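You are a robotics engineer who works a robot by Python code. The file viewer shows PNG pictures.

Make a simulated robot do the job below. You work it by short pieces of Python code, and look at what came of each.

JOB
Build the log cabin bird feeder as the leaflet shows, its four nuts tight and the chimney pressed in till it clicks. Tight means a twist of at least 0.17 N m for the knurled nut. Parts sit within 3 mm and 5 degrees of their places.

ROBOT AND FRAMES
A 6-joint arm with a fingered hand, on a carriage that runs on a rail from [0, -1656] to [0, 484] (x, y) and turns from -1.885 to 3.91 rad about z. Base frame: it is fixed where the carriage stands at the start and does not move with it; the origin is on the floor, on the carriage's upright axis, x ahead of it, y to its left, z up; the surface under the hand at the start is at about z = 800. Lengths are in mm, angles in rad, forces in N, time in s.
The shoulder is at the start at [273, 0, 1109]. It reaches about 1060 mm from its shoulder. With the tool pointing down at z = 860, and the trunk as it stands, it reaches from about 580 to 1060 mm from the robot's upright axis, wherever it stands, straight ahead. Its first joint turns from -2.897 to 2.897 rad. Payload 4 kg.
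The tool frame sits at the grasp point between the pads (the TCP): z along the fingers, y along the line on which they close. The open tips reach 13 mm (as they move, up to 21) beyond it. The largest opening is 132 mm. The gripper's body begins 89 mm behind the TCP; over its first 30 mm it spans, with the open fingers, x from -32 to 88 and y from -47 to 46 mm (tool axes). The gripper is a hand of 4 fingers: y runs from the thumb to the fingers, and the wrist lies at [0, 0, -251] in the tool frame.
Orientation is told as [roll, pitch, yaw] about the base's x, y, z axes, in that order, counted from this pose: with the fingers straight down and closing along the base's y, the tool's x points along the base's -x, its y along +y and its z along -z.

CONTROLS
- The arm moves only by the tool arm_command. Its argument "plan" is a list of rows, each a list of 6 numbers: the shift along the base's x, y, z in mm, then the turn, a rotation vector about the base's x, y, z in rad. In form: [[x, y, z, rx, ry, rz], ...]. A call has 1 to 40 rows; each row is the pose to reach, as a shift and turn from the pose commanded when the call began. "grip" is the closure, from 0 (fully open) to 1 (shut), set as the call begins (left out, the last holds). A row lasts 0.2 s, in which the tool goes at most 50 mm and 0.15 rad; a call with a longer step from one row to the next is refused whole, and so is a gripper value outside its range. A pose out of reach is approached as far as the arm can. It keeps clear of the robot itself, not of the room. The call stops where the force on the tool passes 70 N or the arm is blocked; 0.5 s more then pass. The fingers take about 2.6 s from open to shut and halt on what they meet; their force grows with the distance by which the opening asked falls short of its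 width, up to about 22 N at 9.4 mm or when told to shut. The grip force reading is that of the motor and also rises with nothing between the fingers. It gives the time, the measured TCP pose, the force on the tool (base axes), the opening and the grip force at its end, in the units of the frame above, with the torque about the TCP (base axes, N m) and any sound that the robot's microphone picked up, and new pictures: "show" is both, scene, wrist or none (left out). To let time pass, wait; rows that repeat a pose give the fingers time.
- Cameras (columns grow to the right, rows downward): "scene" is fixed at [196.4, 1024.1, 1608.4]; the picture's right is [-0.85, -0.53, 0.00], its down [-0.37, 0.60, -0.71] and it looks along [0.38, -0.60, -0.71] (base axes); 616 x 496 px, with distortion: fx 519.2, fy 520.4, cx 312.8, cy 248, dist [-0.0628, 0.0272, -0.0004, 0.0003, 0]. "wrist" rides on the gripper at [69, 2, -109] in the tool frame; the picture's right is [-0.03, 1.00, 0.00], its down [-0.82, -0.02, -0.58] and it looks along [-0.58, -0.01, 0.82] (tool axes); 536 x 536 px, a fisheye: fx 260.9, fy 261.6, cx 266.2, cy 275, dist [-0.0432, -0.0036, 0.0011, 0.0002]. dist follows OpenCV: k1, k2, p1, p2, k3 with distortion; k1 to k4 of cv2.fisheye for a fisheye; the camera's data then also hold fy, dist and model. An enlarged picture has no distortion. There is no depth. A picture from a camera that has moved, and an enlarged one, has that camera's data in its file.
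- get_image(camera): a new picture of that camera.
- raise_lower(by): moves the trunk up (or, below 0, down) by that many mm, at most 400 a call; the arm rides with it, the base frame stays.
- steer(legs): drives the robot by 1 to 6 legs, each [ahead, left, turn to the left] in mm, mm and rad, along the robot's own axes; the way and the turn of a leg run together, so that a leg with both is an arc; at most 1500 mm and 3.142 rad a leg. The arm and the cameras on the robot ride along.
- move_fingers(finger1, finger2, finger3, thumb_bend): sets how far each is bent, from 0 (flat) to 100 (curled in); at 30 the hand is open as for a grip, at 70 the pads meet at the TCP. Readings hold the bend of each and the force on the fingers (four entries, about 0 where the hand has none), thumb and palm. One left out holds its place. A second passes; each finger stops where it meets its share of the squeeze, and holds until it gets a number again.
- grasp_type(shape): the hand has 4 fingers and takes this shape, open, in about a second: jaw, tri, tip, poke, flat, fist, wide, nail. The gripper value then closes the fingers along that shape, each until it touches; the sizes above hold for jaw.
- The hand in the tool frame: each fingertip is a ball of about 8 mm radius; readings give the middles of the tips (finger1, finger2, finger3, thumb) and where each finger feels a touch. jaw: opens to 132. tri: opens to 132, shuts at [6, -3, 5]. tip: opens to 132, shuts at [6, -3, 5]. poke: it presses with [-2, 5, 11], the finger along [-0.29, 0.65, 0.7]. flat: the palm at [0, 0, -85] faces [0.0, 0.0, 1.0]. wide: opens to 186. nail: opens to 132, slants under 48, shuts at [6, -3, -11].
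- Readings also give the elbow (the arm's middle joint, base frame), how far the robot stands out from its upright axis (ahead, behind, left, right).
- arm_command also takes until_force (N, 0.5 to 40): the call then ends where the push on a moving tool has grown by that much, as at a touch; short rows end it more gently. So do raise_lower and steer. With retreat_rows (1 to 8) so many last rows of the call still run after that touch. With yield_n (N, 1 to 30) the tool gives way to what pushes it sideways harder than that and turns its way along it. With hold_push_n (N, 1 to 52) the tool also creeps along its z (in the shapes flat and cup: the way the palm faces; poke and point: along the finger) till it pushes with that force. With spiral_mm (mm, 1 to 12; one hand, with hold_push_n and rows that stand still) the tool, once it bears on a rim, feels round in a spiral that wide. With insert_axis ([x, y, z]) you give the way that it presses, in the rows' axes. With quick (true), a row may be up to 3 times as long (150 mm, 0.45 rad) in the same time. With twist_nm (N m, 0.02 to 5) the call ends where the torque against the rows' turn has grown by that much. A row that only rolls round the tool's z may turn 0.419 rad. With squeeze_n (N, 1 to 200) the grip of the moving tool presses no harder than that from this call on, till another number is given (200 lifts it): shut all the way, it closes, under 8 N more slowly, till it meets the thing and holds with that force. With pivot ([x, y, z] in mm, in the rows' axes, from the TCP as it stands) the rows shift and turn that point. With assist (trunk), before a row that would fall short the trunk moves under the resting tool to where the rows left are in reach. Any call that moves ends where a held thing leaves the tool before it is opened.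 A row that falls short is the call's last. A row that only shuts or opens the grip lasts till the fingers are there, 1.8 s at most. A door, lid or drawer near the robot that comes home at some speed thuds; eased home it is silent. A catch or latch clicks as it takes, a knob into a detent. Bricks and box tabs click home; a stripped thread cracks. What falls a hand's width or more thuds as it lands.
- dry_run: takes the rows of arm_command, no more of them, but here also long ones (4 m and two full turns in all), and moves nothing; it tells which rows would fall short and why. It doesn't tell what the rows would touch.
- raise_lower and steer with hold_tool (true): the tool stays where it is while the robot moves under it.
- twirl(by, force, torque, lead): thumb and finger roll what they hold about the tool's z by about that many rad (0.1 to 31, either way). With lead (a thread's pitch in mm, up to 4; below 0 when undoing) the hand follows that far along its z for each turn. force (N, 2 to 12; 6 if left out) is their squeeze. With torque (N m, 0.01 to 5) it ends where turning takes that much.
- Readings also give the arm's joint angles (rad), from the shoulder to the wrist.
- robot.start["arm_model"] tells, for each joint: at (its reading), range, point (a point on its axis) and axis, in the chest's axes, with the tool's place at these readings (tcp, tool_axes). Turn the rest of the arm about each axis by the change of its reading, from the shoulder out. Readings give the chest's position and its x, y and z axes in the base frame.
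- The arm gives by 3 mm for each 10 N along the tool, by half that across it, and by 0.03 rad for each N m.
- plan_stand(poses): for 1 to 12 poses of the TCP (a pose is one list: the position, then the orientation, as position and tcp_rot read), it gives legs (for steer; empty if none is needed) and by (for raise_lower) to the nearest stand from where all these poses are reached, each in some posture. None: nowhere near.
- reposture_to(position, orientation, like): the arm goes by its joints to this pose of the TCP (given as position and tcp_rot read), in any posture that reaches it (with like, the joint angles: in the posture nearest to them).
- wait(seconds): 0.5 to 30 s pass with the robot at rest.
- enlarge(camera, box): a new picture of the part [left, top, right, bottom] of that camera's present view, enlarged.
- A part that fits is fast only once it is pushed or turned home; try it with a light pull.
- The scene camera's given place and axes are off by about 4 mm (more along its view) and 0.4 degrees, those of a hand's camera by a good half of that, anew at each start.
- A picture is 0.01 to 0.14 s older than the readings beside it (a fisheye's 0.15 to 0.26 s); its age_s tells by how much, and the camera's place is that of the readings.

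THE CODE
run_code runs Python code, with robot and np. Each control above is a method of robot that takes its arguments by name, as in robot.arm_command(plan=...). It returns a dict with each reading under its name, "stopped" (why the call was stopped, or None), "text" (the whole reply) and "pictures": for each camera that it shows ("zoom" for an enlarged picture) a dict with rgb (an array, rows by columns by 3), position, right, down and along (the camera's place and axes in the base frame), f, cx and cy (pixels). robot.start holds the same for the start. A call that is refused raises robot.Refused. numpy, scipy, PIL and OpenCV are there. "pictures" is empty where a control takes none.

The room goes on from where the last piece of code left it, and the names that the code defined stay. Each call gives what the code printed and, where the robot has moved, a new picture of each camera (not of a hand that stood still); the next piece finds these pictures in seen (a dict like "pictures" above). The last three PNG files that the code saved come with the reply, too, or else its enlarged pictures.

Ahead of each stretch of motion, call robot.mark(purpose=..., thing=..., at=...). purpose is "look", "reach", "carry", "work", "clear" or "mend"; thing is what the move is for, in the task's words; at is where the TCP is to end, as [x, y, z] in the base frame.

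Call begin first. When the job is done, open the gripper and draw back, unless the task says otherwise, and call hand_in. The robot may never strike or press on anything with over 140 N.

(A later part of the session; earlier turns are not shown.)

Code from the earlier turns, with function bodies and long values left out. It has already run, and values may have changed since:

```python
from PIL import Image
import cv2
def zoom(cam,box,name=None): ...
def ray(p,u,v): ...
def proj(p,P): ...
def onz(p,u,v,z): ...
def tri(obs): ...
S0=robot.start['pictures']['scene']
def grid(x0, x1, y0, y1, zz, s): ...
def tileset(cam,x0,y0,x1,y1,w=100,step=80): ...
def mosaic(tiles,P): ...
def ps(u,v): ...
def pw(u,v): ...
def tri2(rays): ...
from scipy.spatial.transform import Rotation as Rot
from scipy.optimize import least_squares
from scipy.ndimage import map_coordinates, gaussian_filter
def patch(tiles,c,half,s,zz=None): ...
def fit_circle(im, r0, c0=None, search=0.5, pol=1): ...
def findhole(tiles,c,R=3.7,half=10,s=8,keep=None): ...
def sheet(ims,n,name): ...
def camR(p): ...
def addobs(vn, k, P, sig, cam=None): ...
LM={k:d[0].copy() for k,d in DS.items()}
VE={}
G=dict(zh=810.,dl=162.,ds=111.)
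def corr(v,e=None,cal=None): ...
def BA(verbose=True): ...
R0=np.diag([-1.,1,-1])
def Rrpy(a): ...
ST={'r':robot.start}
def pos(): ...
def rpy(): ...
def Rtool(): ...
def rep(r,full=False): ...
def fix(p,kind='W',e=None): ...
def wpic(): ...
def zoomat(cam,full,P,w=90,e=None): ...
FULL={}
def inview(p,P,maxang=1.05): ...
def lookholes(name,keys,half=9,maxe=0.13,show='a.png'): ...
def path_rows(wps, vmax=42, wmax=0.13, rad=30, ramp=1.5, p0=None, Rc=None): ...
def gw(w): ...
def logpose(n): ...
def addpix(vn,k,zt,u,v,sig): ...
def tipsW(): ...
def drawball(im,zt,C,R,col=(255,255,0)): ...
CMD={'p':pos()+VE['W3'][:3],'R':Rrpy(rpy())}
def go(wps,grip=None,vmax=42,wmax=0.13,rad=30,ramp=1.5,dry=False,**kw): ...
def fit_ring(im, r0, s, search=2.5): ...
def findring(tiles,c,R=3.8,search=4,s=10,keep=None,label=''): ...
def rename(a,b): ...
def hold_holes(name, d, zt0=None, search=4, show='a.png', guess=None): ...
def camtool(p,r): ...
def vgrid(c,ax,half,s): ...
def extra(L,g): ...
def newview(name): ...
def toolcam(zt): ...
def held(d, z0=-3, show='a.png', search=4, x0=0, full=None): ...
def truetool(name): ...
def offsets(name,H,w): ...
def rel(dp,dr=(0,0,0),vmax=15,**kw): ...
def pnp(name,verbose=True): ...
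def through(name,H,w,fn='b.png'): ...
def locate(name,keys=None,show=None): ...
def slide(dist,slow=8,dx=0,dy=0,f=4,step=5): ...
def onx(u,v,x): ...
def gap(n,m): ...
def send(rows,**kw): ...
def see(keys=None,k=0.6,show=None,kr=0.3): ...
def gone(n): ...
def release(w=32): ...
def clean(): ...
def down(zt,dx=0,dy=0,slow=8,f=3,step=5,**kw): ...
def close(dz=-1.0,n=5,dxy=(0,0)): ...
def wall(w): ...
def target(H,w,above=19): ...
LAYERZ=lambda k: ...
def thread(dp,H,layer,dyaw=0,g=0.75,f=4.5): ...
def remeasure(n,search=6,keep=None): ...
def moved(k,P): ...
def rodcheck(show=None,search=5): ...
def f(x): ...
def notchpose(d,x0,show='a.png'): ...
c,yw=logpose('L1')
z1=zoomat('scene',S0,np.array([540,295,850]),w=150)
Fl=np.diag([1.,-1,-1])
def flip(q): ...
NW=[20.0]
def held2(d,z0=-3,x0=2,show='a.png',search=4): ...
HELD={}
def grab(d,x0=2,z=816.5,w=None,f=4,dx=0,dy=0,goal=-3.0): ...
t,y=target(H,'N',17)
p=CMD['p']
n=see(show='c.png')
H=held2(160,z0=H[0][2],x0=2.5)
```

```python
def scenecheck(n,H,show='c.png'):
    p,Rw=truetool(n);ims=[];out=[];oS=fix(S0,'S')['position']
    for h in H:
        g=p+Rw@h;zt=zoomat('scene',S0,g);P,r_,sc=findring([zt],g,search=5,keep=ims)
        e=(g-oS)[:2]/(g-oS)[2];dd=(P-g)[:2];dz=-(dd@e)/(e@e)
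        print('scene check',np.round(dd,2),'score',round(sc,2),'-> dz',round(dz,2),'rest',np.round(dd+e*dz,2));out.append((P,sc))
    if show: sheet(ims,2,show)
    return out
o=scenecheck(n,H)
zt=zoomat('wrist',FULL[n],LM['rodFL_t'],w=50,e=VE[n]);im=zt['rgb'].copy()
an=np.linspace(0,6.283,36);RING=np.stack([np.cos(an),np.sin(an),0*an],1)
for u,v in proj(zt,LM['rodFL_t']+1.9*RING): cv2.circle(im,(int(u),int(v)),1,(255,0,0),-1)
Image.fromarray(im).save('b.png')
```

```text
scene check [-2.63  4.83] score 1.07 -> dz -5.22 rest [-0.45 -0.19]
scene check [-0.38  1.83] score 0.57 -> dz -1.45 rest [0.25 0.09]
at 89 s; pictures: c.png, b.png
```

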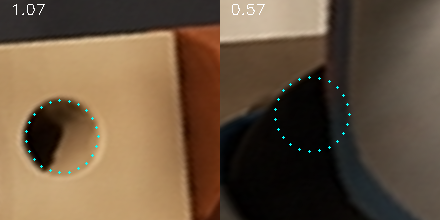

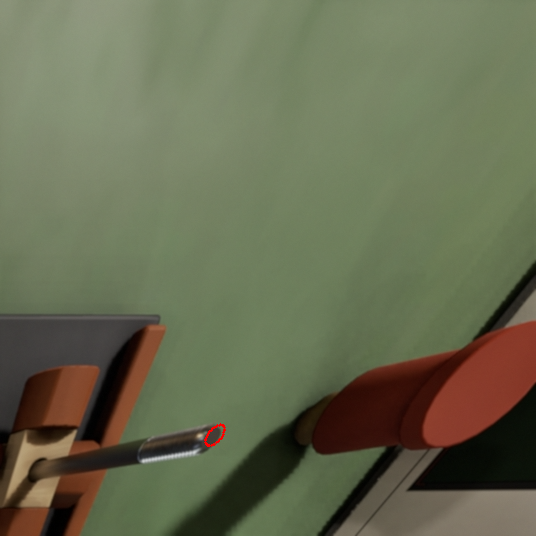

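```python
CMD['p']=CMD['p']-0.6*np.array([-0.66,-0.28,4.0])
rep(robot.wait(seconds=0.5))
n=see();H=held2(160,z0=H[0][2],x0=2.5);dp,dr=offsets(n,H,'N');zt=through(n,H,'N');o=scenecheck(n,H[:1],None)
```

```text
t 89.4 p [482.1, 287.3, 926.9] rot [0.0, 0.0, -1.466] F [0.5, -0.8, -0.4] M [0.0, -0.03, -0.01] w 17.7 gf 22.1   []
pnp 7 [-0.358  -0.8388 -0.2129 -0.      0.0002 -0.    ] sd [0.41 0.41 0.47] rms 0.23
W22 true [481.08 287.77 927.81] true-cmd [-0.98  0.16  0.2 ] [-0.0027  0.0005  0.0016]
held mid [ 2.68  2.35 -4.96] ang 0.0268 scores [1.23 1.05] | edges [-9.95  9.98] width 19.93 pitch -0.007 z [-3.9 -5.1]
true tcp [481.08 287.77 927.81] rpy [-0.0011 -0.0032 -1.4661] | rod-hole near [  1.35  -0.15 -16.93] far [  1.01  -0.04 -17.48] dyaw -0.002
scene check [-0.5   0.37] score 1.09 -> dz -0.52 rest [-0.29 -0.12]
at 89 s; pictures: scene, wrist, a.png, b.png
```

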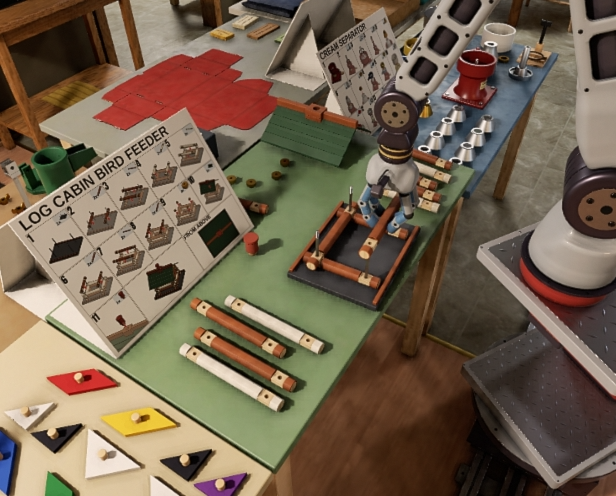

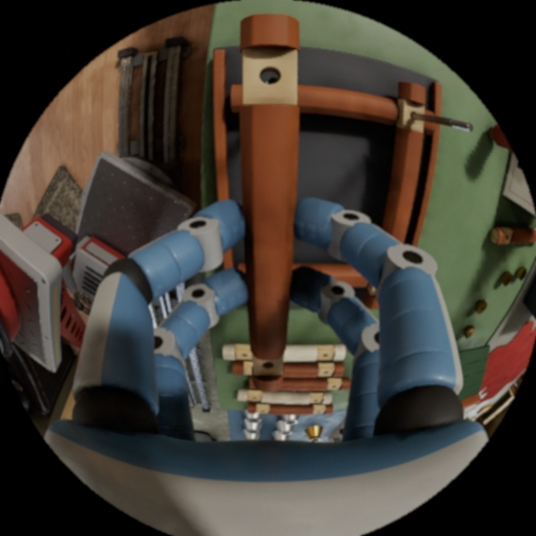

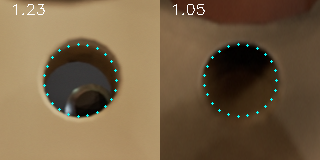

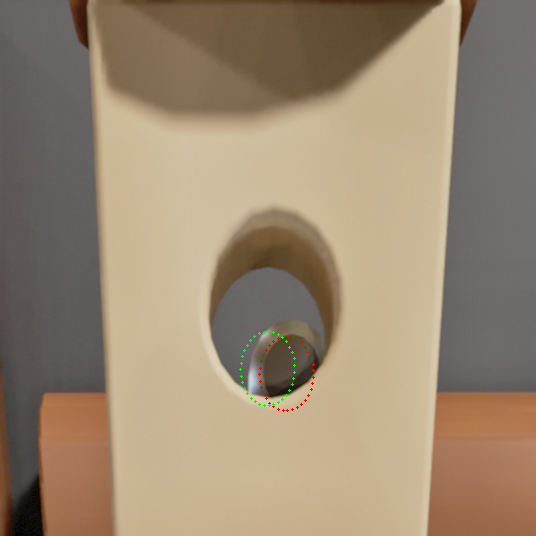

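```python
def thread(dp,H,layer,dyaw=0,g=1.0,f=2.8):
    zend=836.2+11*layer+(H[0][2]+H[1][2])/2
    dist=CMD['p'][2]-zend
    d=[0.7,2,4,6,8.5,11.5,15]
    d=[a for a in d if a<dist-4]
    while d[-1]<dist-9: d.append(d[-1]+5)
    while d[-1]<dist+2.5: d.append(d[-1]+1.8)
    r=send([[g*dp[0],g*dp[1],-a,0,0,g*dyaw] for a in d],until_force=f)
    print('left to go',round(CMD['p'][2]-zend,1),r['finger forces']);return CMD['p'][2]-zend
left=thread([1.4,-0.15],H,1,-0.002)
z1=zoomat('scene',S0,pos()+[0,0,20],w=130);Image.fromarray(z1['rgb']).save('b.png')
```

```text
t 92.2 p [482.3, 287.8, 899.4] rot [0.0, -0.002, -1.466] F [0.0, 0.2, -0.4] M [0.01, 0.01, 0.02] w 17.6 gf 22.0 STOP stopped in row 11: the force on the tool changed by as much as was asked; the commanded pose now lies on the row's line, as far along as the tool got []
left to go 58.7 [19.5, 21.0, 20.2, 0.1, 20.3, 0.1]
at 92 s; pictures: scene, wrist, b.png
```

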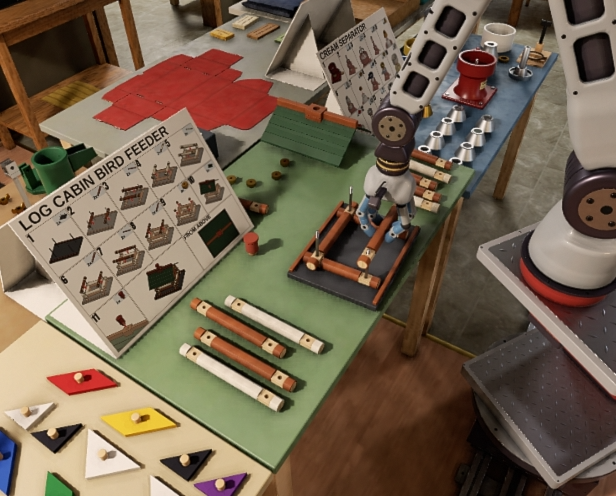

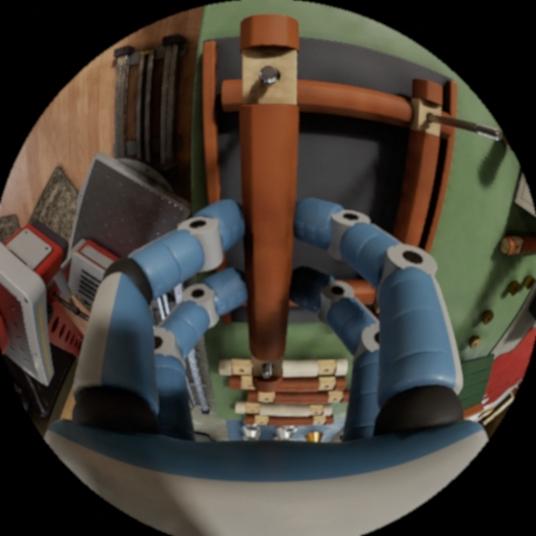

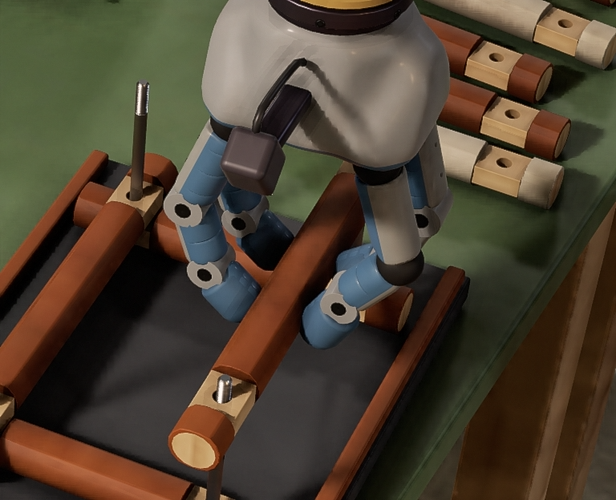

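```python
n=see(k=0.5);p,Rw=truetool(n)
m=(H[0]+H[1])/2;x0=np.r_[m,0,0,np.arctan2(H[0][1]-H[1][1],160)]
ZZ=notchpose(160,x0);print(ST['r']['fingertips'],ST['r'].get('touch'))
dp,dr=offsets(n,H,'N');zt=through(n,H,'N')
```

```text
pnp 10 [-2.0301  0.3164  0.3111 -0.0013 -0.0001  0.0009] sd [0.42 0.36 0.44] rms 0.29
W23 true [483.53 287.9  901.88] true-cmd [0.66 0.34 0.95] [-0.004  -0.0001  0.0028]
[[17.7, 16.8, 3.8], [-18.0, 15.7, 3.8], [-18.5, -15.9, 3.8], [18.8, -15.6, 4.9]] [[19.0, 13.4, 3.0], [-18.1, 11.8, 3.8], [-18.8, -10.6, 4.0], [19.1, -9.1, 5.5]]
true tcp [483.53 287.9  901.88] rpy [-0.0009 -0.0053 -1.4664] | rod-hole near [-1.12 -0.29  9.18] far [-1.41 -0.18  8.29] dyaw -0.0018
at 92 s; pictures: a.png, b.png
```

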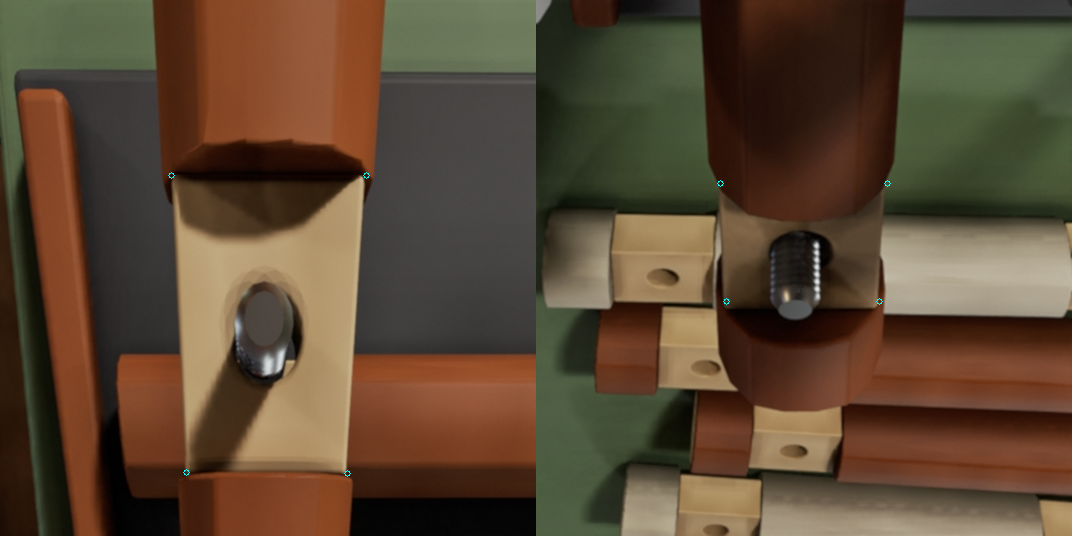

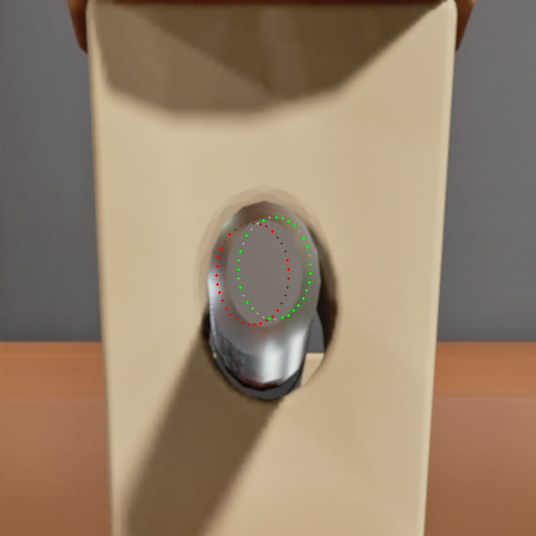

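```python
def cont(dx,dy,zend,dyaw=0,f=2.8):
    dist=CMD['p'][2]-zend
    d=[-0.5,0,1.5,4,8]
    d=[a for a in d if a<dist-1]
    while d[-1]<dist-9: d.append(d[-1]+5)
    while d[-1]<dist+2.5: d.append(d[-1]+1.8)
    r=send([[dx,dy,-a,0,0,dyaw] for a in d],until_force=f)
    print('left to go',round(CMD['p'][2]-zend,1),r['finger forces']);return CMD['p'][2]-zend
left=cont(-0.7,-0.1,847.2-5.3,-0.001)
z1=zoomat('scene',S0,pos()+[0,0,20],w=130);Image.fromarray(z1['rgb']).save('b.png')
```

```text
t 96.7 p [482.5, 287.3, 840.3] rot [0.0, 0.0, -1.466] F [0.2, -0.7, 0.4] M [0.07, 0.01, 0.01] w 17.6 gf 22.1 STOP stopped in row 20: the force on the tool changed by as much as was asked; the commanded pose now lies on the row's line, as far along as the tool got []
left to go -0.1 [22.0, 20.1, 20.0, 0.0, 22.2, 0.0]
at 97 s; pictures: scene, wrist, b.png
```

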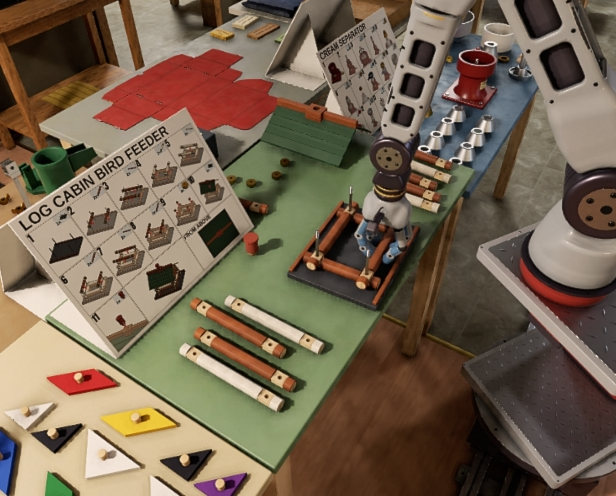

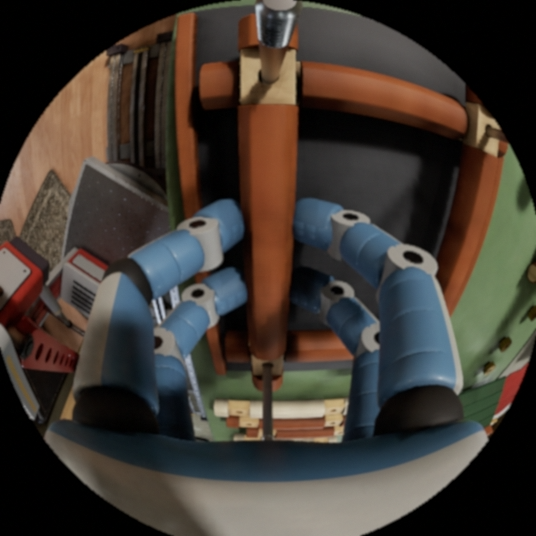

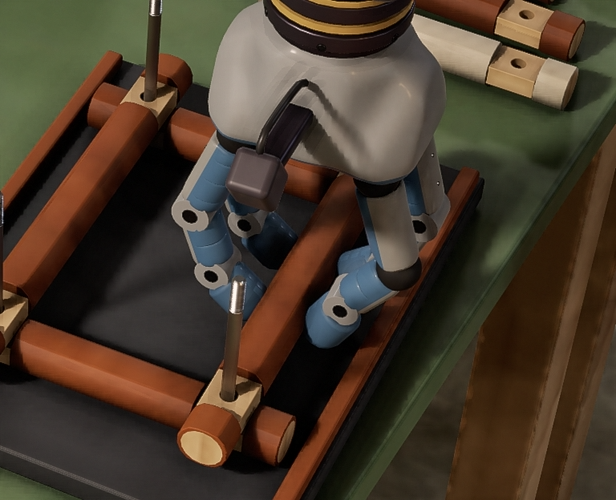

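```python
def go(wps,grip=None,vmax=42,wmax=0.13,rad=30,ramp=1.5,dry=False,settle=0,**kw):
    rows=path_rows(wps,vmax,wmax,rad,ramp,CMD['p'],CMD['R'])
    if settle: rows=np.vstack([rows]+[rows[-1:]]*settle)
    if dry: print(len(rows),robot.dry_run(plan=rows.tolist())['text']);return
    if grip is not None: kw['grip']=float(grip)
    return send(rows,**kw)
robot.mark(purpose='clear',thing='long brown log',at=[482,287,950])
release(28)
c,yw=logpose('S2');p=CMD['p'];print(c,yw,gap('S2','S3'))
robot.mark(purpose='reach',thing='short white log',at=[c[0],c[1]+10,817])
q=[c[0]+2,c[1]+1.7]
go([([p[0],p[1],960],None),([p[0]+25,p[1]-130,960],-0.6),(q+[900],yw),(q+[836],None)],rad=[25,45,30],settle=3)
print(ST['r']['fingertips'])
n=see();h=held2(110,z0=truetool(n)[0][2]-G['zh']);rodcheck();
```

```text
t 98.3 p [482.4, 287.2, 840.1] rot [0.0, 0.0, -1.466] F [-0.7, 1.1, 0.1] M [0.01, 0.03, -0.04] w 28.1 gf 0.0   []
[524.78591076  73.03963123 819.59505487] 0.046459788344458616 [-40.2, -41.8]
t 102.4 p [525.8, 74.8, 833.9] rot [0.006, 0.004, 0.05] F [0.4, 0.0, 0.0] M [0.0, -0.01, -0.01] w 28.9 gf 0.1   []
[[18.4, 22.1, 5.4], [-18.0, 20.4, 5.2], [-18.1, -22.2, 4.7], [18.4, -22.0, 4.9]]
pnp 6 [ 1.2645  0.44   -0.5863  0.0011 -0.0005  0.0005] sd [0.19 0.15 0.17] rms 0.85
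W24 true [528.4   74.08 833.98] true-cmd [ 1.61 -0.66 -2.02] [0.005  0.0035 0.0013]
held mid [ 3.56 -0.99 14.32] ang 0.0032 scores [1.46 1.12] | edges [-10.14   9.91] width 20.05 pitch -0.005 z [14.9 14.3]
rods {'NL': ([-0.1, 0.2], 0.98), 'FL': ([-0.1, 0.1], 0.99), 'NR': ([-0.1, 0.2], 0.88), 'FR': ([-0.2, 0.1], 0.86)}
at 102 s; pictures: scene, wrist, a.png
```

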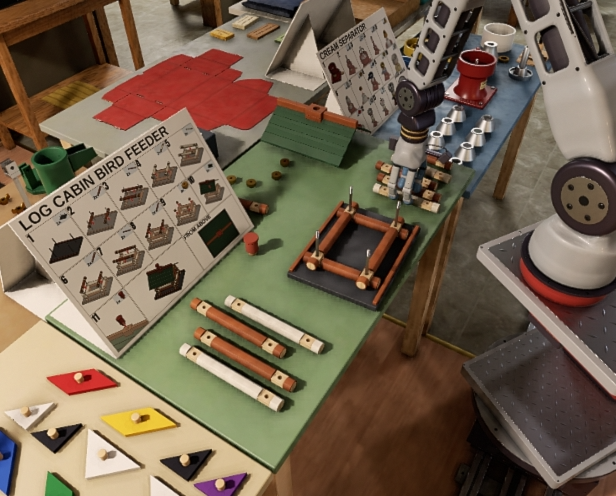

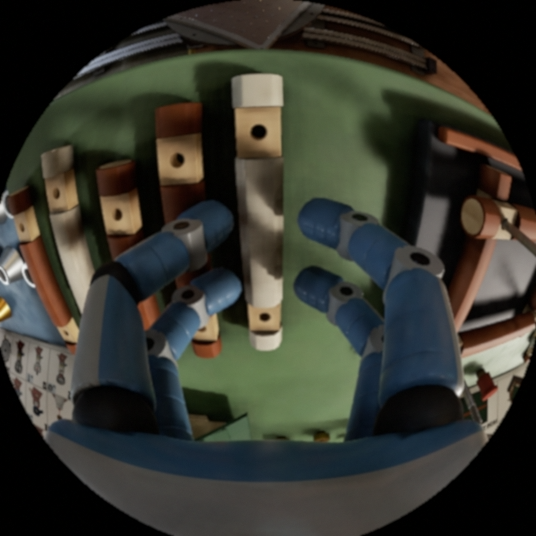

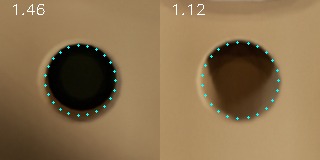

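```python
def nudge(side,h,ztrue,push=10,d=110):
    # side: +1 push toward tool +y. h: holes in tool frame now
    m=(h[0]+h[1])/2;ft=np.array(ST['r']['fingertips']);tip=abs(np.mean(ft[2:,1] if side>0 else ft[:2,1]))
    ey=CMD['R']@R0@np.array([0,side,0.]);off=tip+side*(m[1]-0.8)   # tip to log distance
    s0=off-19.6;z1=824.5-ztrue;z2=817-ztrue;s1=s0+1.7+push
    R=[(s0,z1*0.55),(s0,z1*0.9),(s0,z1)]+[(s,z1) for s in np.linspace(s0,s1,int(np.ceil((s1-s0)/3.2))+1)[1:]]+[(s1-1.3,z1),(s1-2.6,z1-2),(s1-2.8,z1-4.5),(s1-2.8,z2+1)]+[(s1-2.8,z2)]*4
    return send([np.r_[ey*s+[0,0,z],0,0,0] for s,z in R],until_force=4)
r=nudge(1,h,834.0);print(r['fingertips'],r.get('touch'))
h=held2(110,z0=-2.5,x0=3.5)
```

```text
t 105.6 p [525.9, 84.5, 817.0] rot [0.006, 0.004, 0.048] F [-0.3, -0.1, -0.1] M [-0.01, 0.0, -0.01] w 29.3 gf 0.1   []
[[18.4, 22.1, 5.4], [-18.0, 20.4, 5.2], [-18.1, -22.2, 4.7], [18.4, -22.0, 4.9]] None
held mid [ 3.93  0.09 -1.38] ang -0.0231 scores [1.17 1.07] | edges [-10.93   9.64] width 20.56 pitch 0.018 z [-3.5 -1.5]
at 106 s; pictures: scene, wrist, a.png
```

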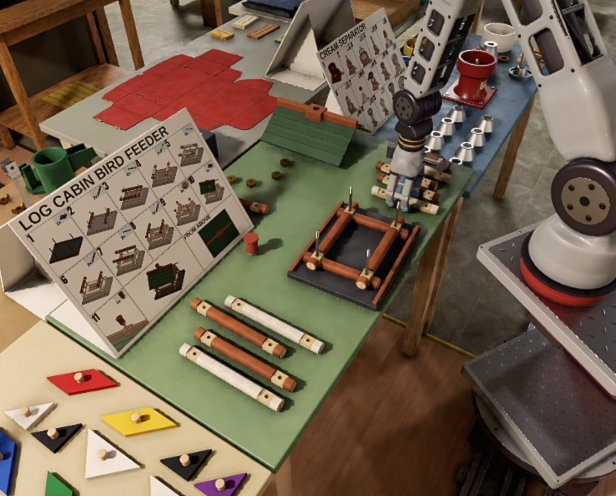

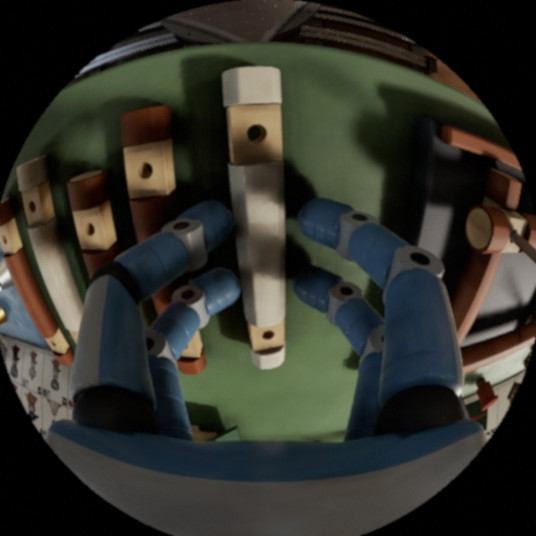

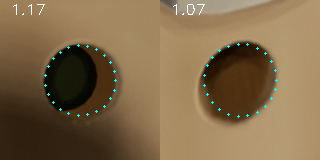

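```python
m=(h[0]+h[1])/2;x0=np.r_[m,0,0,np.arctan2(h[0][1]-h[1][1],110)]
ZZ=notchpose(110,x0)
z1=zoomat('scene',S0,np.array([455,80,815]),w=40);Image.fromarray(z1['rgb']).save('b.png')
```

```text
at 106 s; pictures: a.png, b.png
```

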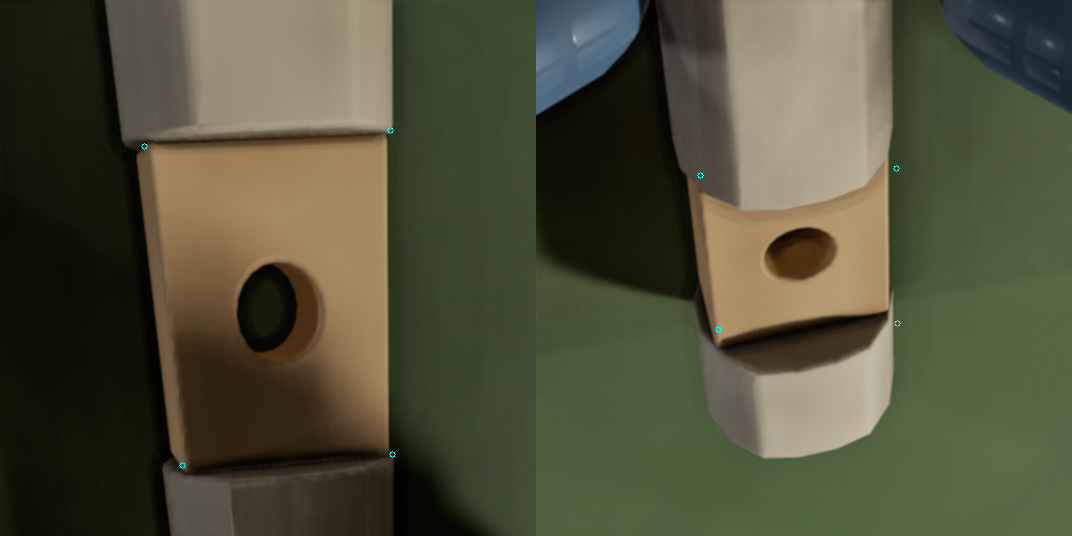

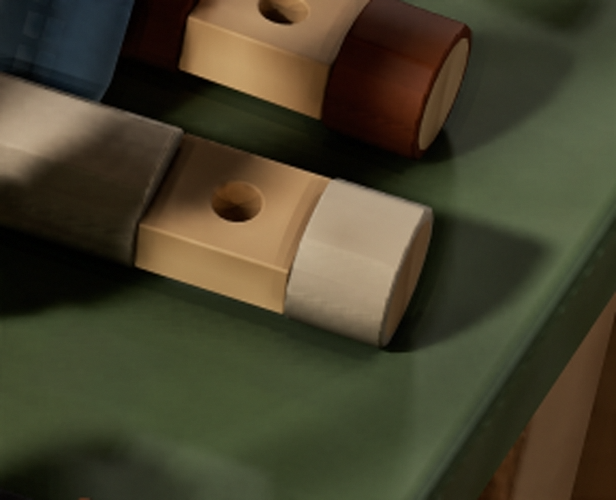

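```python
robot.mark(purpose='mend',thing='short white log',at=[526,82,818])
r=send([[0,-1.5,0.3,0,0,0]]+[[0,-3,0.5,0,0,0]]*4,until_force=4);print(r['fingertips'],r.get('touch'))
h=held2(110,z0=-2.5,x0=3.5)
m=(h[0]+h[1])/2;x0=np.r_[m,0,0,np.arctan2(h[0][1]-h[1][1],110)]
ZZ=notchpose(110,x0,'b.png')
```

```text
t 106.8 p [525.3, 81.2, 818.6] rot [0.006, 0.004, 0.048] F [-0.4, 0.0, 0.5] M [0.01, 0.01, -0.03] w 29.3 gf 0.0   []
[[18.4, 22.1, 5.4], [-18.0, 20.4, 5.2], [-18.1, -22.2, 4.7], [18.4, -22.0, 4.9]] None
held mid [ 3.34  3.31 -1.34] ang -0.0228 scores [1.18 1.06] | edges [-10.97   9.58] width 20.55 pitch 0.018 z [-3.4 -1.5]
at 107 s; pictures: scene, wrist, a.png, b.png
```

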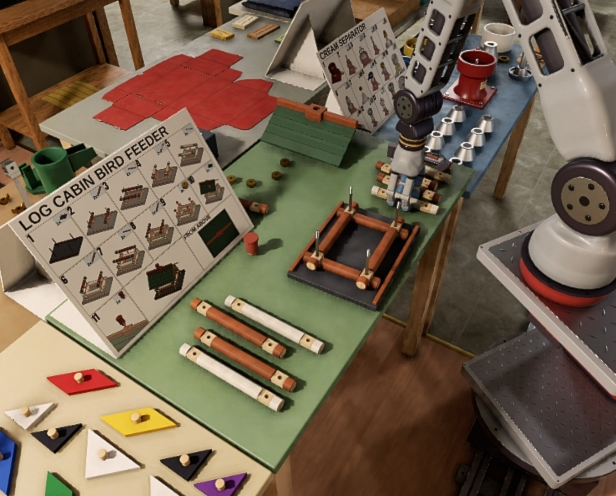

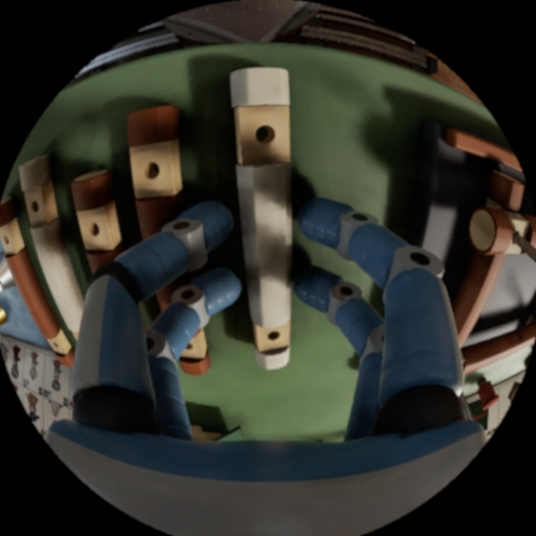

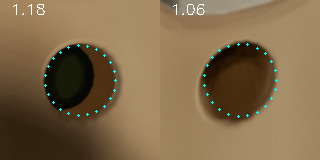

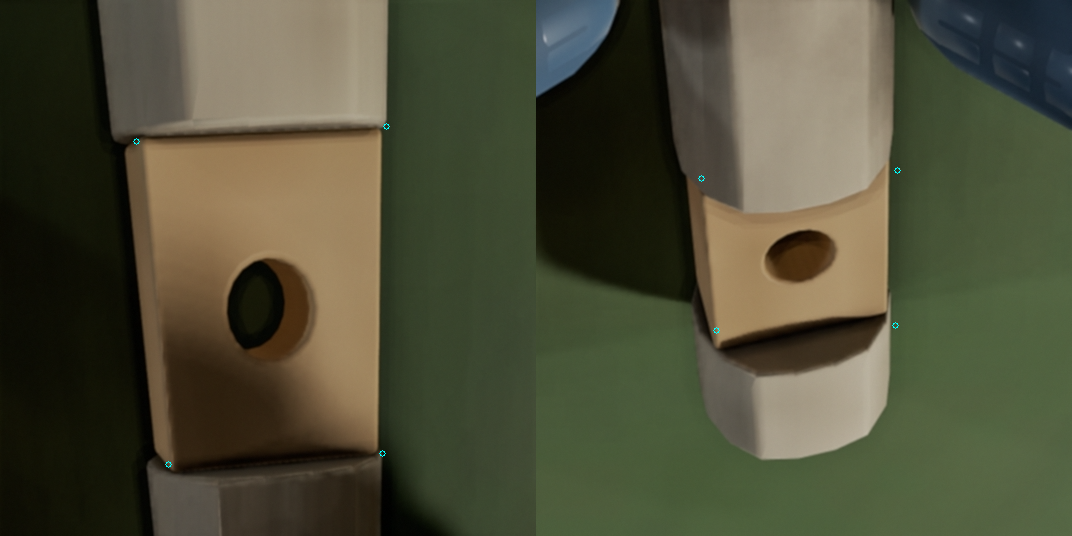

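```python
robot.mark(purpose='reach',thing='short white log',at=[526,82,818])
r=close(0,dxy=(0,1.0))
H=held2(110,z0=-2,x0=3.5)
m=(H[0]+H[1])/2;x0=np.r_[m,0,0,np.arctan2(H[0][1]-H[1][1],110)]
ZZ=notchpose(110,x0,'b.png')
```

```text
t 108.6 p [526.6, 82.0, 816.5] rot [0.006, 0.004, 0.048] F [0.8, -0.1, -0.6] M [-0.04, 0.0, 0.03] w 20.3 gf 22.1   []
[[17.2, 16.1, 4.8], [-17.4, 16.5, 4.4], [-17.5, -16.5, 4.2], [18.8, -16.0, 3.7]] [18.7, 18.1, 17.9, 0.0, 19.3, 0.0] [[18.1, 11.2, 6.2], [-18.3, 12.0, 5.2], [-17.8, -10.7, 4.9], [19.2, -10.3, 5.3]]
held mid [ 3.4   2.26 -2.07] ang -0.0142 scores [1.24 1.11] | edges [-10.63   9.68] width 20.31 pitch 0.008 z [-2.9 -2.1]
at 109 s; pictures: scene, wrist, a.png, b.png
```

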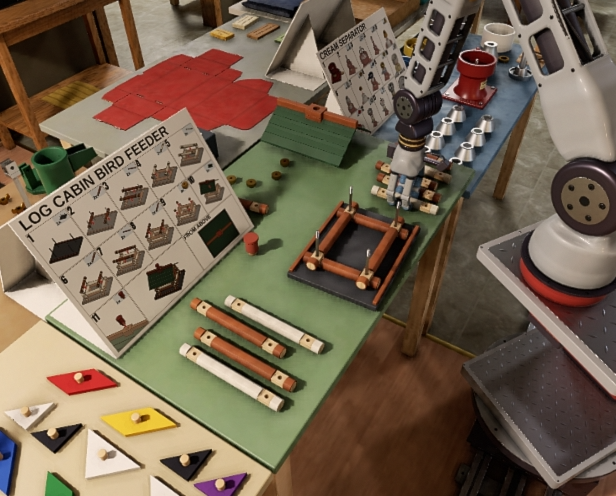

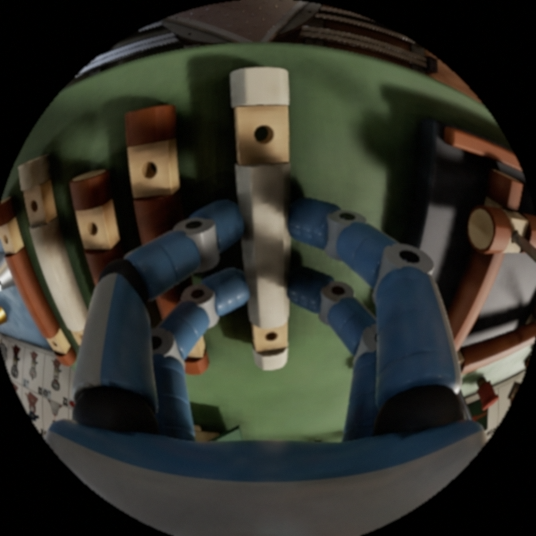

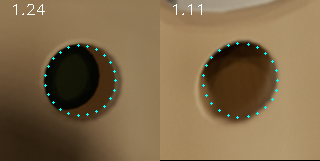

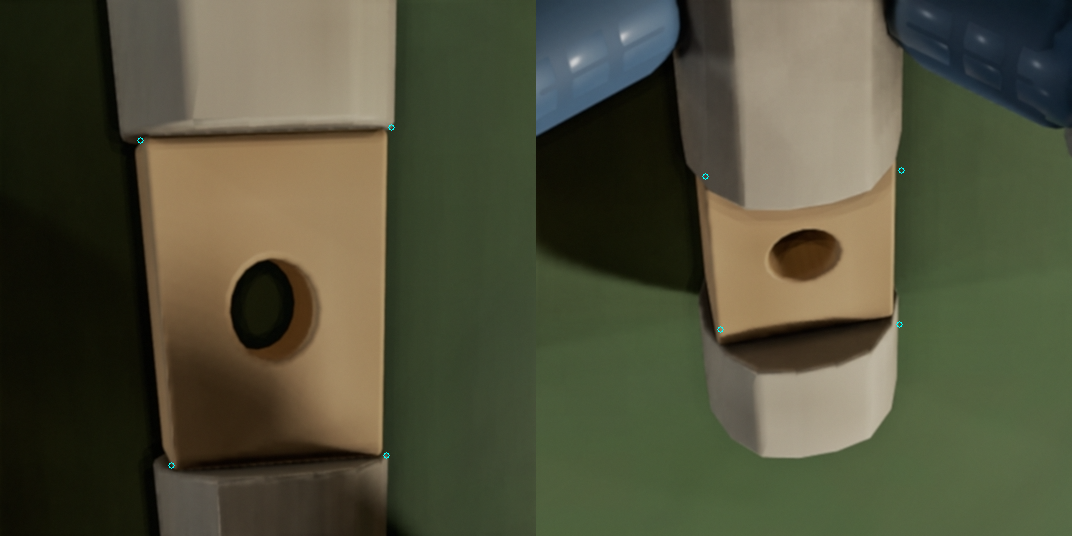

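```python
def getroll(H):
    full=toolcam(wpic());g=H[1];u,v=proj(full,g);w=84;zt=toolcam(zoom('wrist',[int(u-w/2),int(v-w/2),int(u-w/2)+w,int(v-w/2)+w]))
    ang=np.arctan2(H[0][1]-H[1][1],H[0][0]-H[1][0]);ex=np.array([np.cos(ang),np.sin(ang),0]);ey=np.array([-np.sin(ang),np.cos(ang),0])
    xs=np.arange(-18,-7,0.05);ys=np.linspace(-7.5,7.5,31)
    im=mosaic([zt],g+xs[None,:,None]*ex+ys[:,None,None]*ey).astype(float).mean(-1)
    gr=np.gradient(gaussian_filter(im,(0.5,3)),axis=1);xe=xs[gr.argmax(1)]
    s=least_squares(lambda q:q[0]+q[1]*ys-xe,[-12,0],loss='cauchy',f_scale=0.1)
    o=full['position'];k=(o[0]-(g[0]-12))/(g[2]-o[2]);roll=np.arctan(s.x[1]/k)
    print('edge',np.round(s.x,3),'res',np.round(np.median(np.abs(s.fun)),2),'roll',round(roll,3));return roll
def logframe(H,roll=0,pitch=0):
    ang=np.arctan2(H[0][1]-H[1][1],H[0][0]-H[1][0])
    return Rot.from_euler('xyz',[roll,pitch,ang]).as_matrix()
def target2(H,w,roll=0,above=18):
    c,yw,ka,kb=wall(w);Rn=Rrpy([0,0,yw])@R0@logframe(H,roll).T
    return LM[ka]-Rn@H[0]+[0,0,above],Rn@R0.T
def offsets2(name,H,w,roll):
    p,Rw=truetool(name);c,yw,ka,kb=wall(w);Rl=Rw@logframe(H,roll);dn=Rl[:,2]
    A,B=[p+Rw@h+dn*5.5 for h in H]
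    dyaw=(yw-np.arctan2(B[1]-A[1],B[0]-A[0])+np.pi)%(2*np.pi)-np.pi
    dm=c-(A+B)/2
    print('true tcp',np.round(p,2),'hole axis',np.round(dn,3),'| rod-hole near',np.round(LM[ka]-A,2),'far',np.round(LM[kb]-B,2),'dyaw',round(dyaw,4))
    return dm,dyaw,dn
roll=getroll(H)
gone('S2')
t,Rn=target2(H,'R',roll*0.9,above=20);p=CMD['p']
robot.mark(purpose='carry',thing='short white log',at=[t[0],t[1],LAYERZ(2)])
go([([p[0],p[1],966],None),([t[0],t[1],968],Rn),(t,None)],rad=[32,25],vmax=36,settle=3)
n=see();H=held2(110,z0=H[0][2],x0=3.5);roll=getroll(H);dp,dyaw,dn=offsets2(n,H,'R',roll);zt=through(n,H,'R');o=scenecheck(n,H,None)
```

```text
edge [-10.821   0.116] res 0.13 roll 0.093
t 111.3 p [547.9, 214.0, 933.1] rot [0.082, 0.003, 0.058] F [-0.2, -0.2, -0.8] M [-0.01, 0.01, 0.0] w 20.3 gf 22.3   []
pnp 12 [ 0.4199  0.5967 -0.5944  0.0011 -0.0007  0.0003] sd [0.16 0.24 0.13] rms 0.22
W25 true [549.48 213.63 933.93] true-cmd [0.74 0.45 0.65] [-0.0027  0.0026 -0.0033]
held mid [ 3.36  2.26 -2.04] ang -0.0142 scores [1.16 1.23] | edges [-10.56   9.7 ] width 20.26 pitch 0.005 z [-2.7 -2.1]
edge [-10.594   0.09 ] res 0.15 roll 0.072
true tcp [549.48 213.63 933.93] hole axis [-0.003  0.009 -1.   ] | rod-hole near [ -0.75  -0.7  -15.28] far [ -0.82  -0.34 -14.97] dyaw 0.0033
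scene check [-0.42  1.21] score 1.1 -> dz -1.0 rest [0.02 0.01]
scene check [-0.04 -0.33] score 1.18 -> dz 0.21 rest [-0.16 -0.08]
at 111 s; pictures: scene, wrist, a.png, b.png
```

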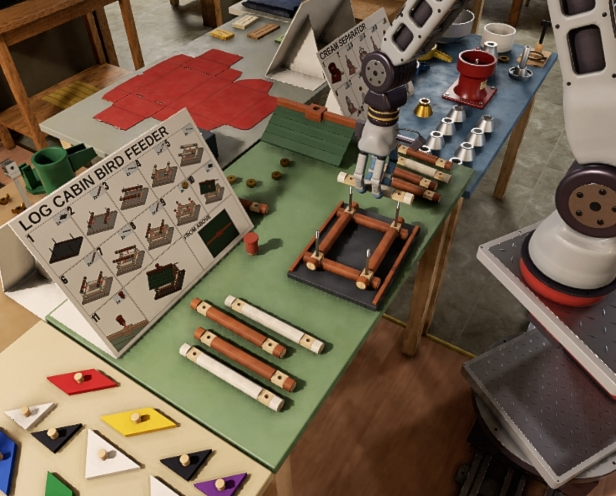

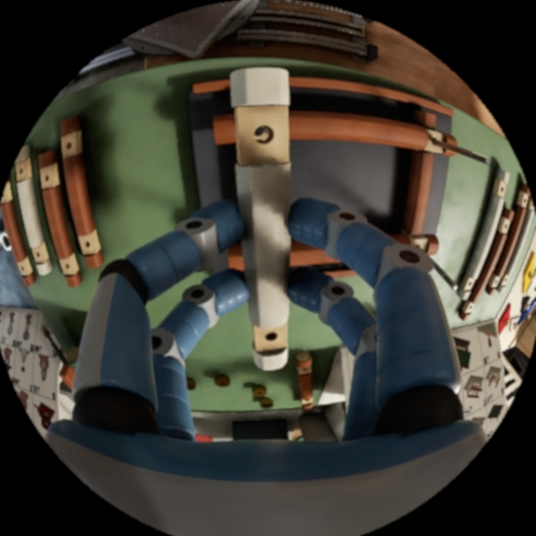

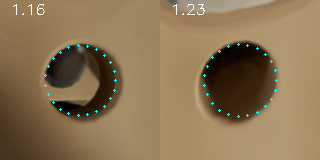

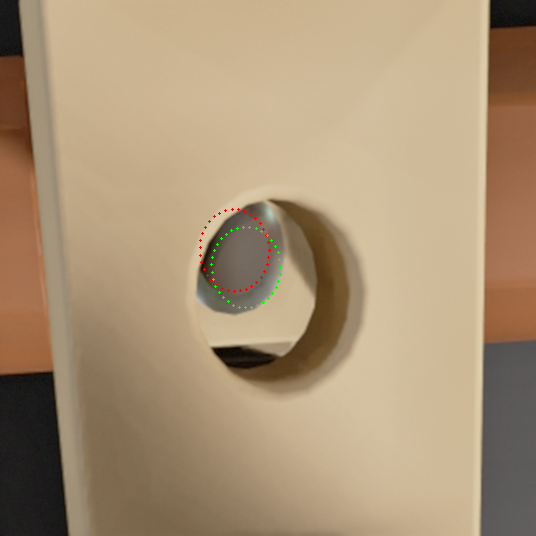

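```python
roll=0.135
p,Rw=truetool(n);t,Rn=target2(H,'R',roll,above=16.5)
dp=t-p;dr=Rot.from_matrix(Rn@R0@Rw.T).as_rotvec();print(dp,dr)
rel(dp*[0.85,0.85,1],dr,vmax=3,wmax=0.03,settle=3)
n=see();H=held2(110,z0=H[0][2],x0=3.5);dp,dyaw,dn=offsets2(n,H,'R',roll);zt=through(n,H,'R');o=scenecheck(n,H,None)
```

```text
[-0.78284628 -0.33448907 -4.2303144 ] [0.05361634 0.00119743 0.0032067 ]
t 112.8 p [546.6, 213.2, 929.9] rot [0.136, 0.007, 0.064] F [-0.4, 0.6, 0.1] M [0.01, 0.02, 0.01] w 20.3 gf 21.7   []
pnp 9 [ 1.0437  0.8229 -0.9128  0.0005 -0.0006  0.001 ] sd [0.23 0.27 0.2 ] rms 0.14
W26 true [548.15 213.72 929.97] true-cmd [-0.37  0.55  0.53] [-0.      0.004   0.0009]
held mid [ 3.33  2.26 -2.04] ang -0.0142 scores [1.25 1.22] | edges [-10.51   9.71] width 20.21 pitch 0.003 z [-2.4 -2.1]
true tcp [548.15 213.72 929.97] hole axis [-0.002  0.002 -1.   ] | rod-hole near [  0.51  -0.25 -11.38] far [  0.49  -0.6  -11.16] dyaw -0.0031
scene check [-0.08  1.04] score 1.06 -> dz -0.79 rest [0.26 0.1 ]
scene check [ 0.17 -0.38] score 1.16 -> dz 0.31 rest [-0.02 -0.01]
at 113 s; pictures: scene, wrist, a.png, b.png
```

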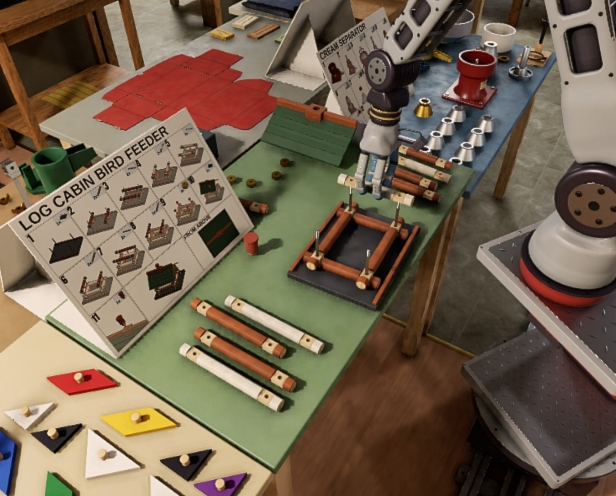

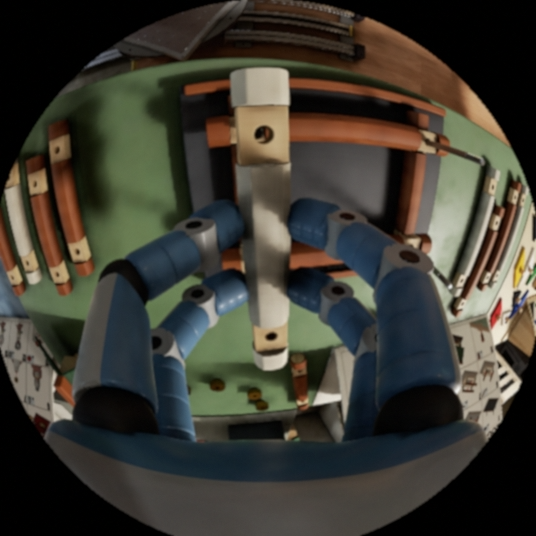

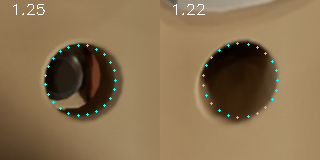

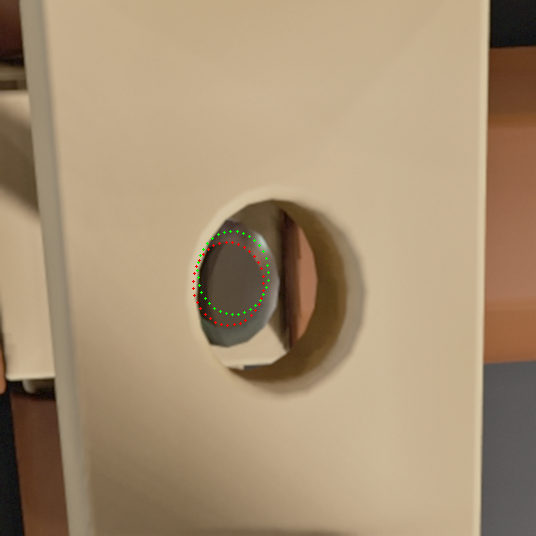

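```python
left=thread([0.3,-0.3],H,2,-0.002,f=3.5)
z1=zoomat('scene',S0,pos()+[0,0,20],w=130);Image.fromarray(z1['rgb']).save('b.png')
```

```text
t 118.2 p [546.7, 213.4, 855.1] rot [0.135, 0.008, 0.065] F [0.9, 0.6, 1.5] M [0.04, 0.05, 0.0] w 20.2 gf 21.6 STOP stopped in row 24: the force on the tool changed by as much as was asked; the commanded pose now lies on the row's line, as far along as the tool got []
left to go 0.4 [19.0, 18.2, 17.5, 0.1, 19.7, 0.1]
at 118 s; pictures: scene, wrist, b.png
```

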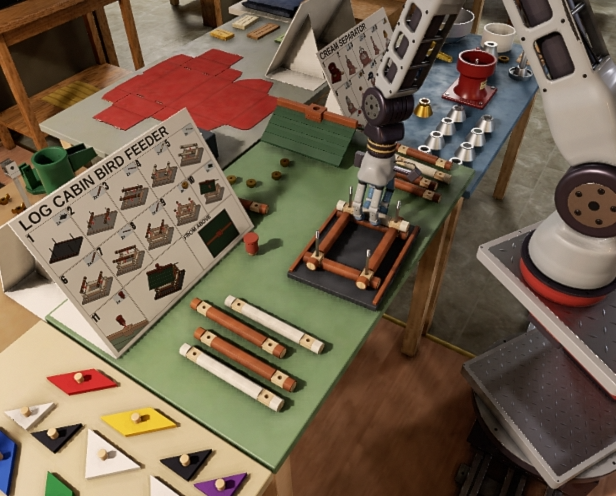

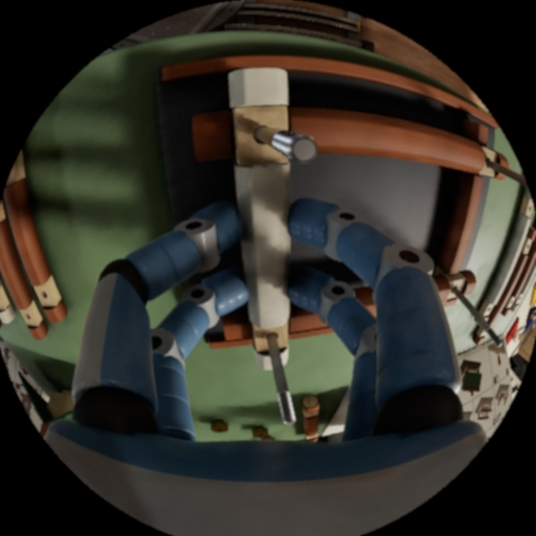

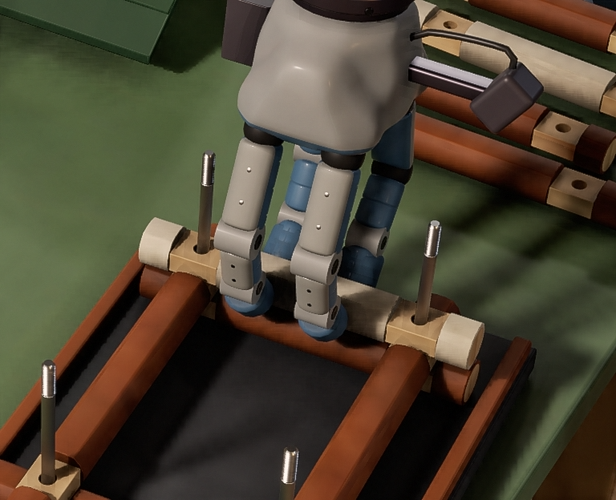

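```python
robot.mark(purpose='clear',thing='short white log',at=[547,213,900])
release(31)
c,yw=logpose('S5');p=CMD['p'];print(c,yw)
robot.mark(purpose='reach',thing='short white log',at=[c[0],c[1],817])
q=[c[0]+2,c[1]-1.0]
r=go([([p[0],p[1],905],None),([p[0],p[1]-90,905],0.03),(q+[885],yw),(q+[836],None)],rad=[20,40,28],settle=0)
r=send([[0,0,0,0,0,0]]*3,grip=gw(25.5));print(r['fingertips'])
n=see();h=held2(110,z0=truetool(n)[0][2]-G['zh']);rodcheck();
```

```text
t 119.9 p [546.6, 213.4, 854.8] rot [0.136, 0.005, 0.065] F [0.7, 0.0, 0.0] M [0.05, 0.0, 0.02] w 32.4 gf 0.1   []
[543.12020676 -58.35655075 819.60854413] -0.06607340786836283
t 122.5 p [543.4, -60.6, 835.1] rot [-0.003, 0.003, -0.069] F [-0.2, -0.2, -0.4] M [-0.01, 0.03, 0.01] w 32.0 gf 0.1   []
t 123.6 p [543.4, -60.7, 835.0] rot [-0.003, 0.003, -0.069] F [0.2, 0.4, -0.1] M [0.0, 0.03, 0.01] w 26.1 gf 0.1   []
[[17.9, 21.2, 5.7], [-18.4, 20.1, 5.1], [-17.8, -19.6, 4.9], [19.3, -20.9, 4.7]]
pnp 4 [ 0.8768 -0.4763 -1.6609 -0.0004 -0.0002 -0.0002] sd [0.19 0.22 0.17] rms 1.16
W27 true [545.73 -60.66 835.86] true-cmd [ 0.61 -1.3  -0.14] [-0.0032  0.0014 -0.0013]
held mid [ 2.86  2.18 16.11] ang -0.0035 scores [1.33 0.99] | edges [-10.11   9.95] width 20.06 pitch -0.004 z [16.6 16.1]
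rods {'NL': ([-0.1, 0.2], 0.98), 'FL': ([-0.1, 0.1], 0.99), 'NR': ([0.0, 0.1], 0.93), 'FR': ([-0.1, 0.1], 0.98)}
at 124 s; pictures: scene, wrist, a.png
```

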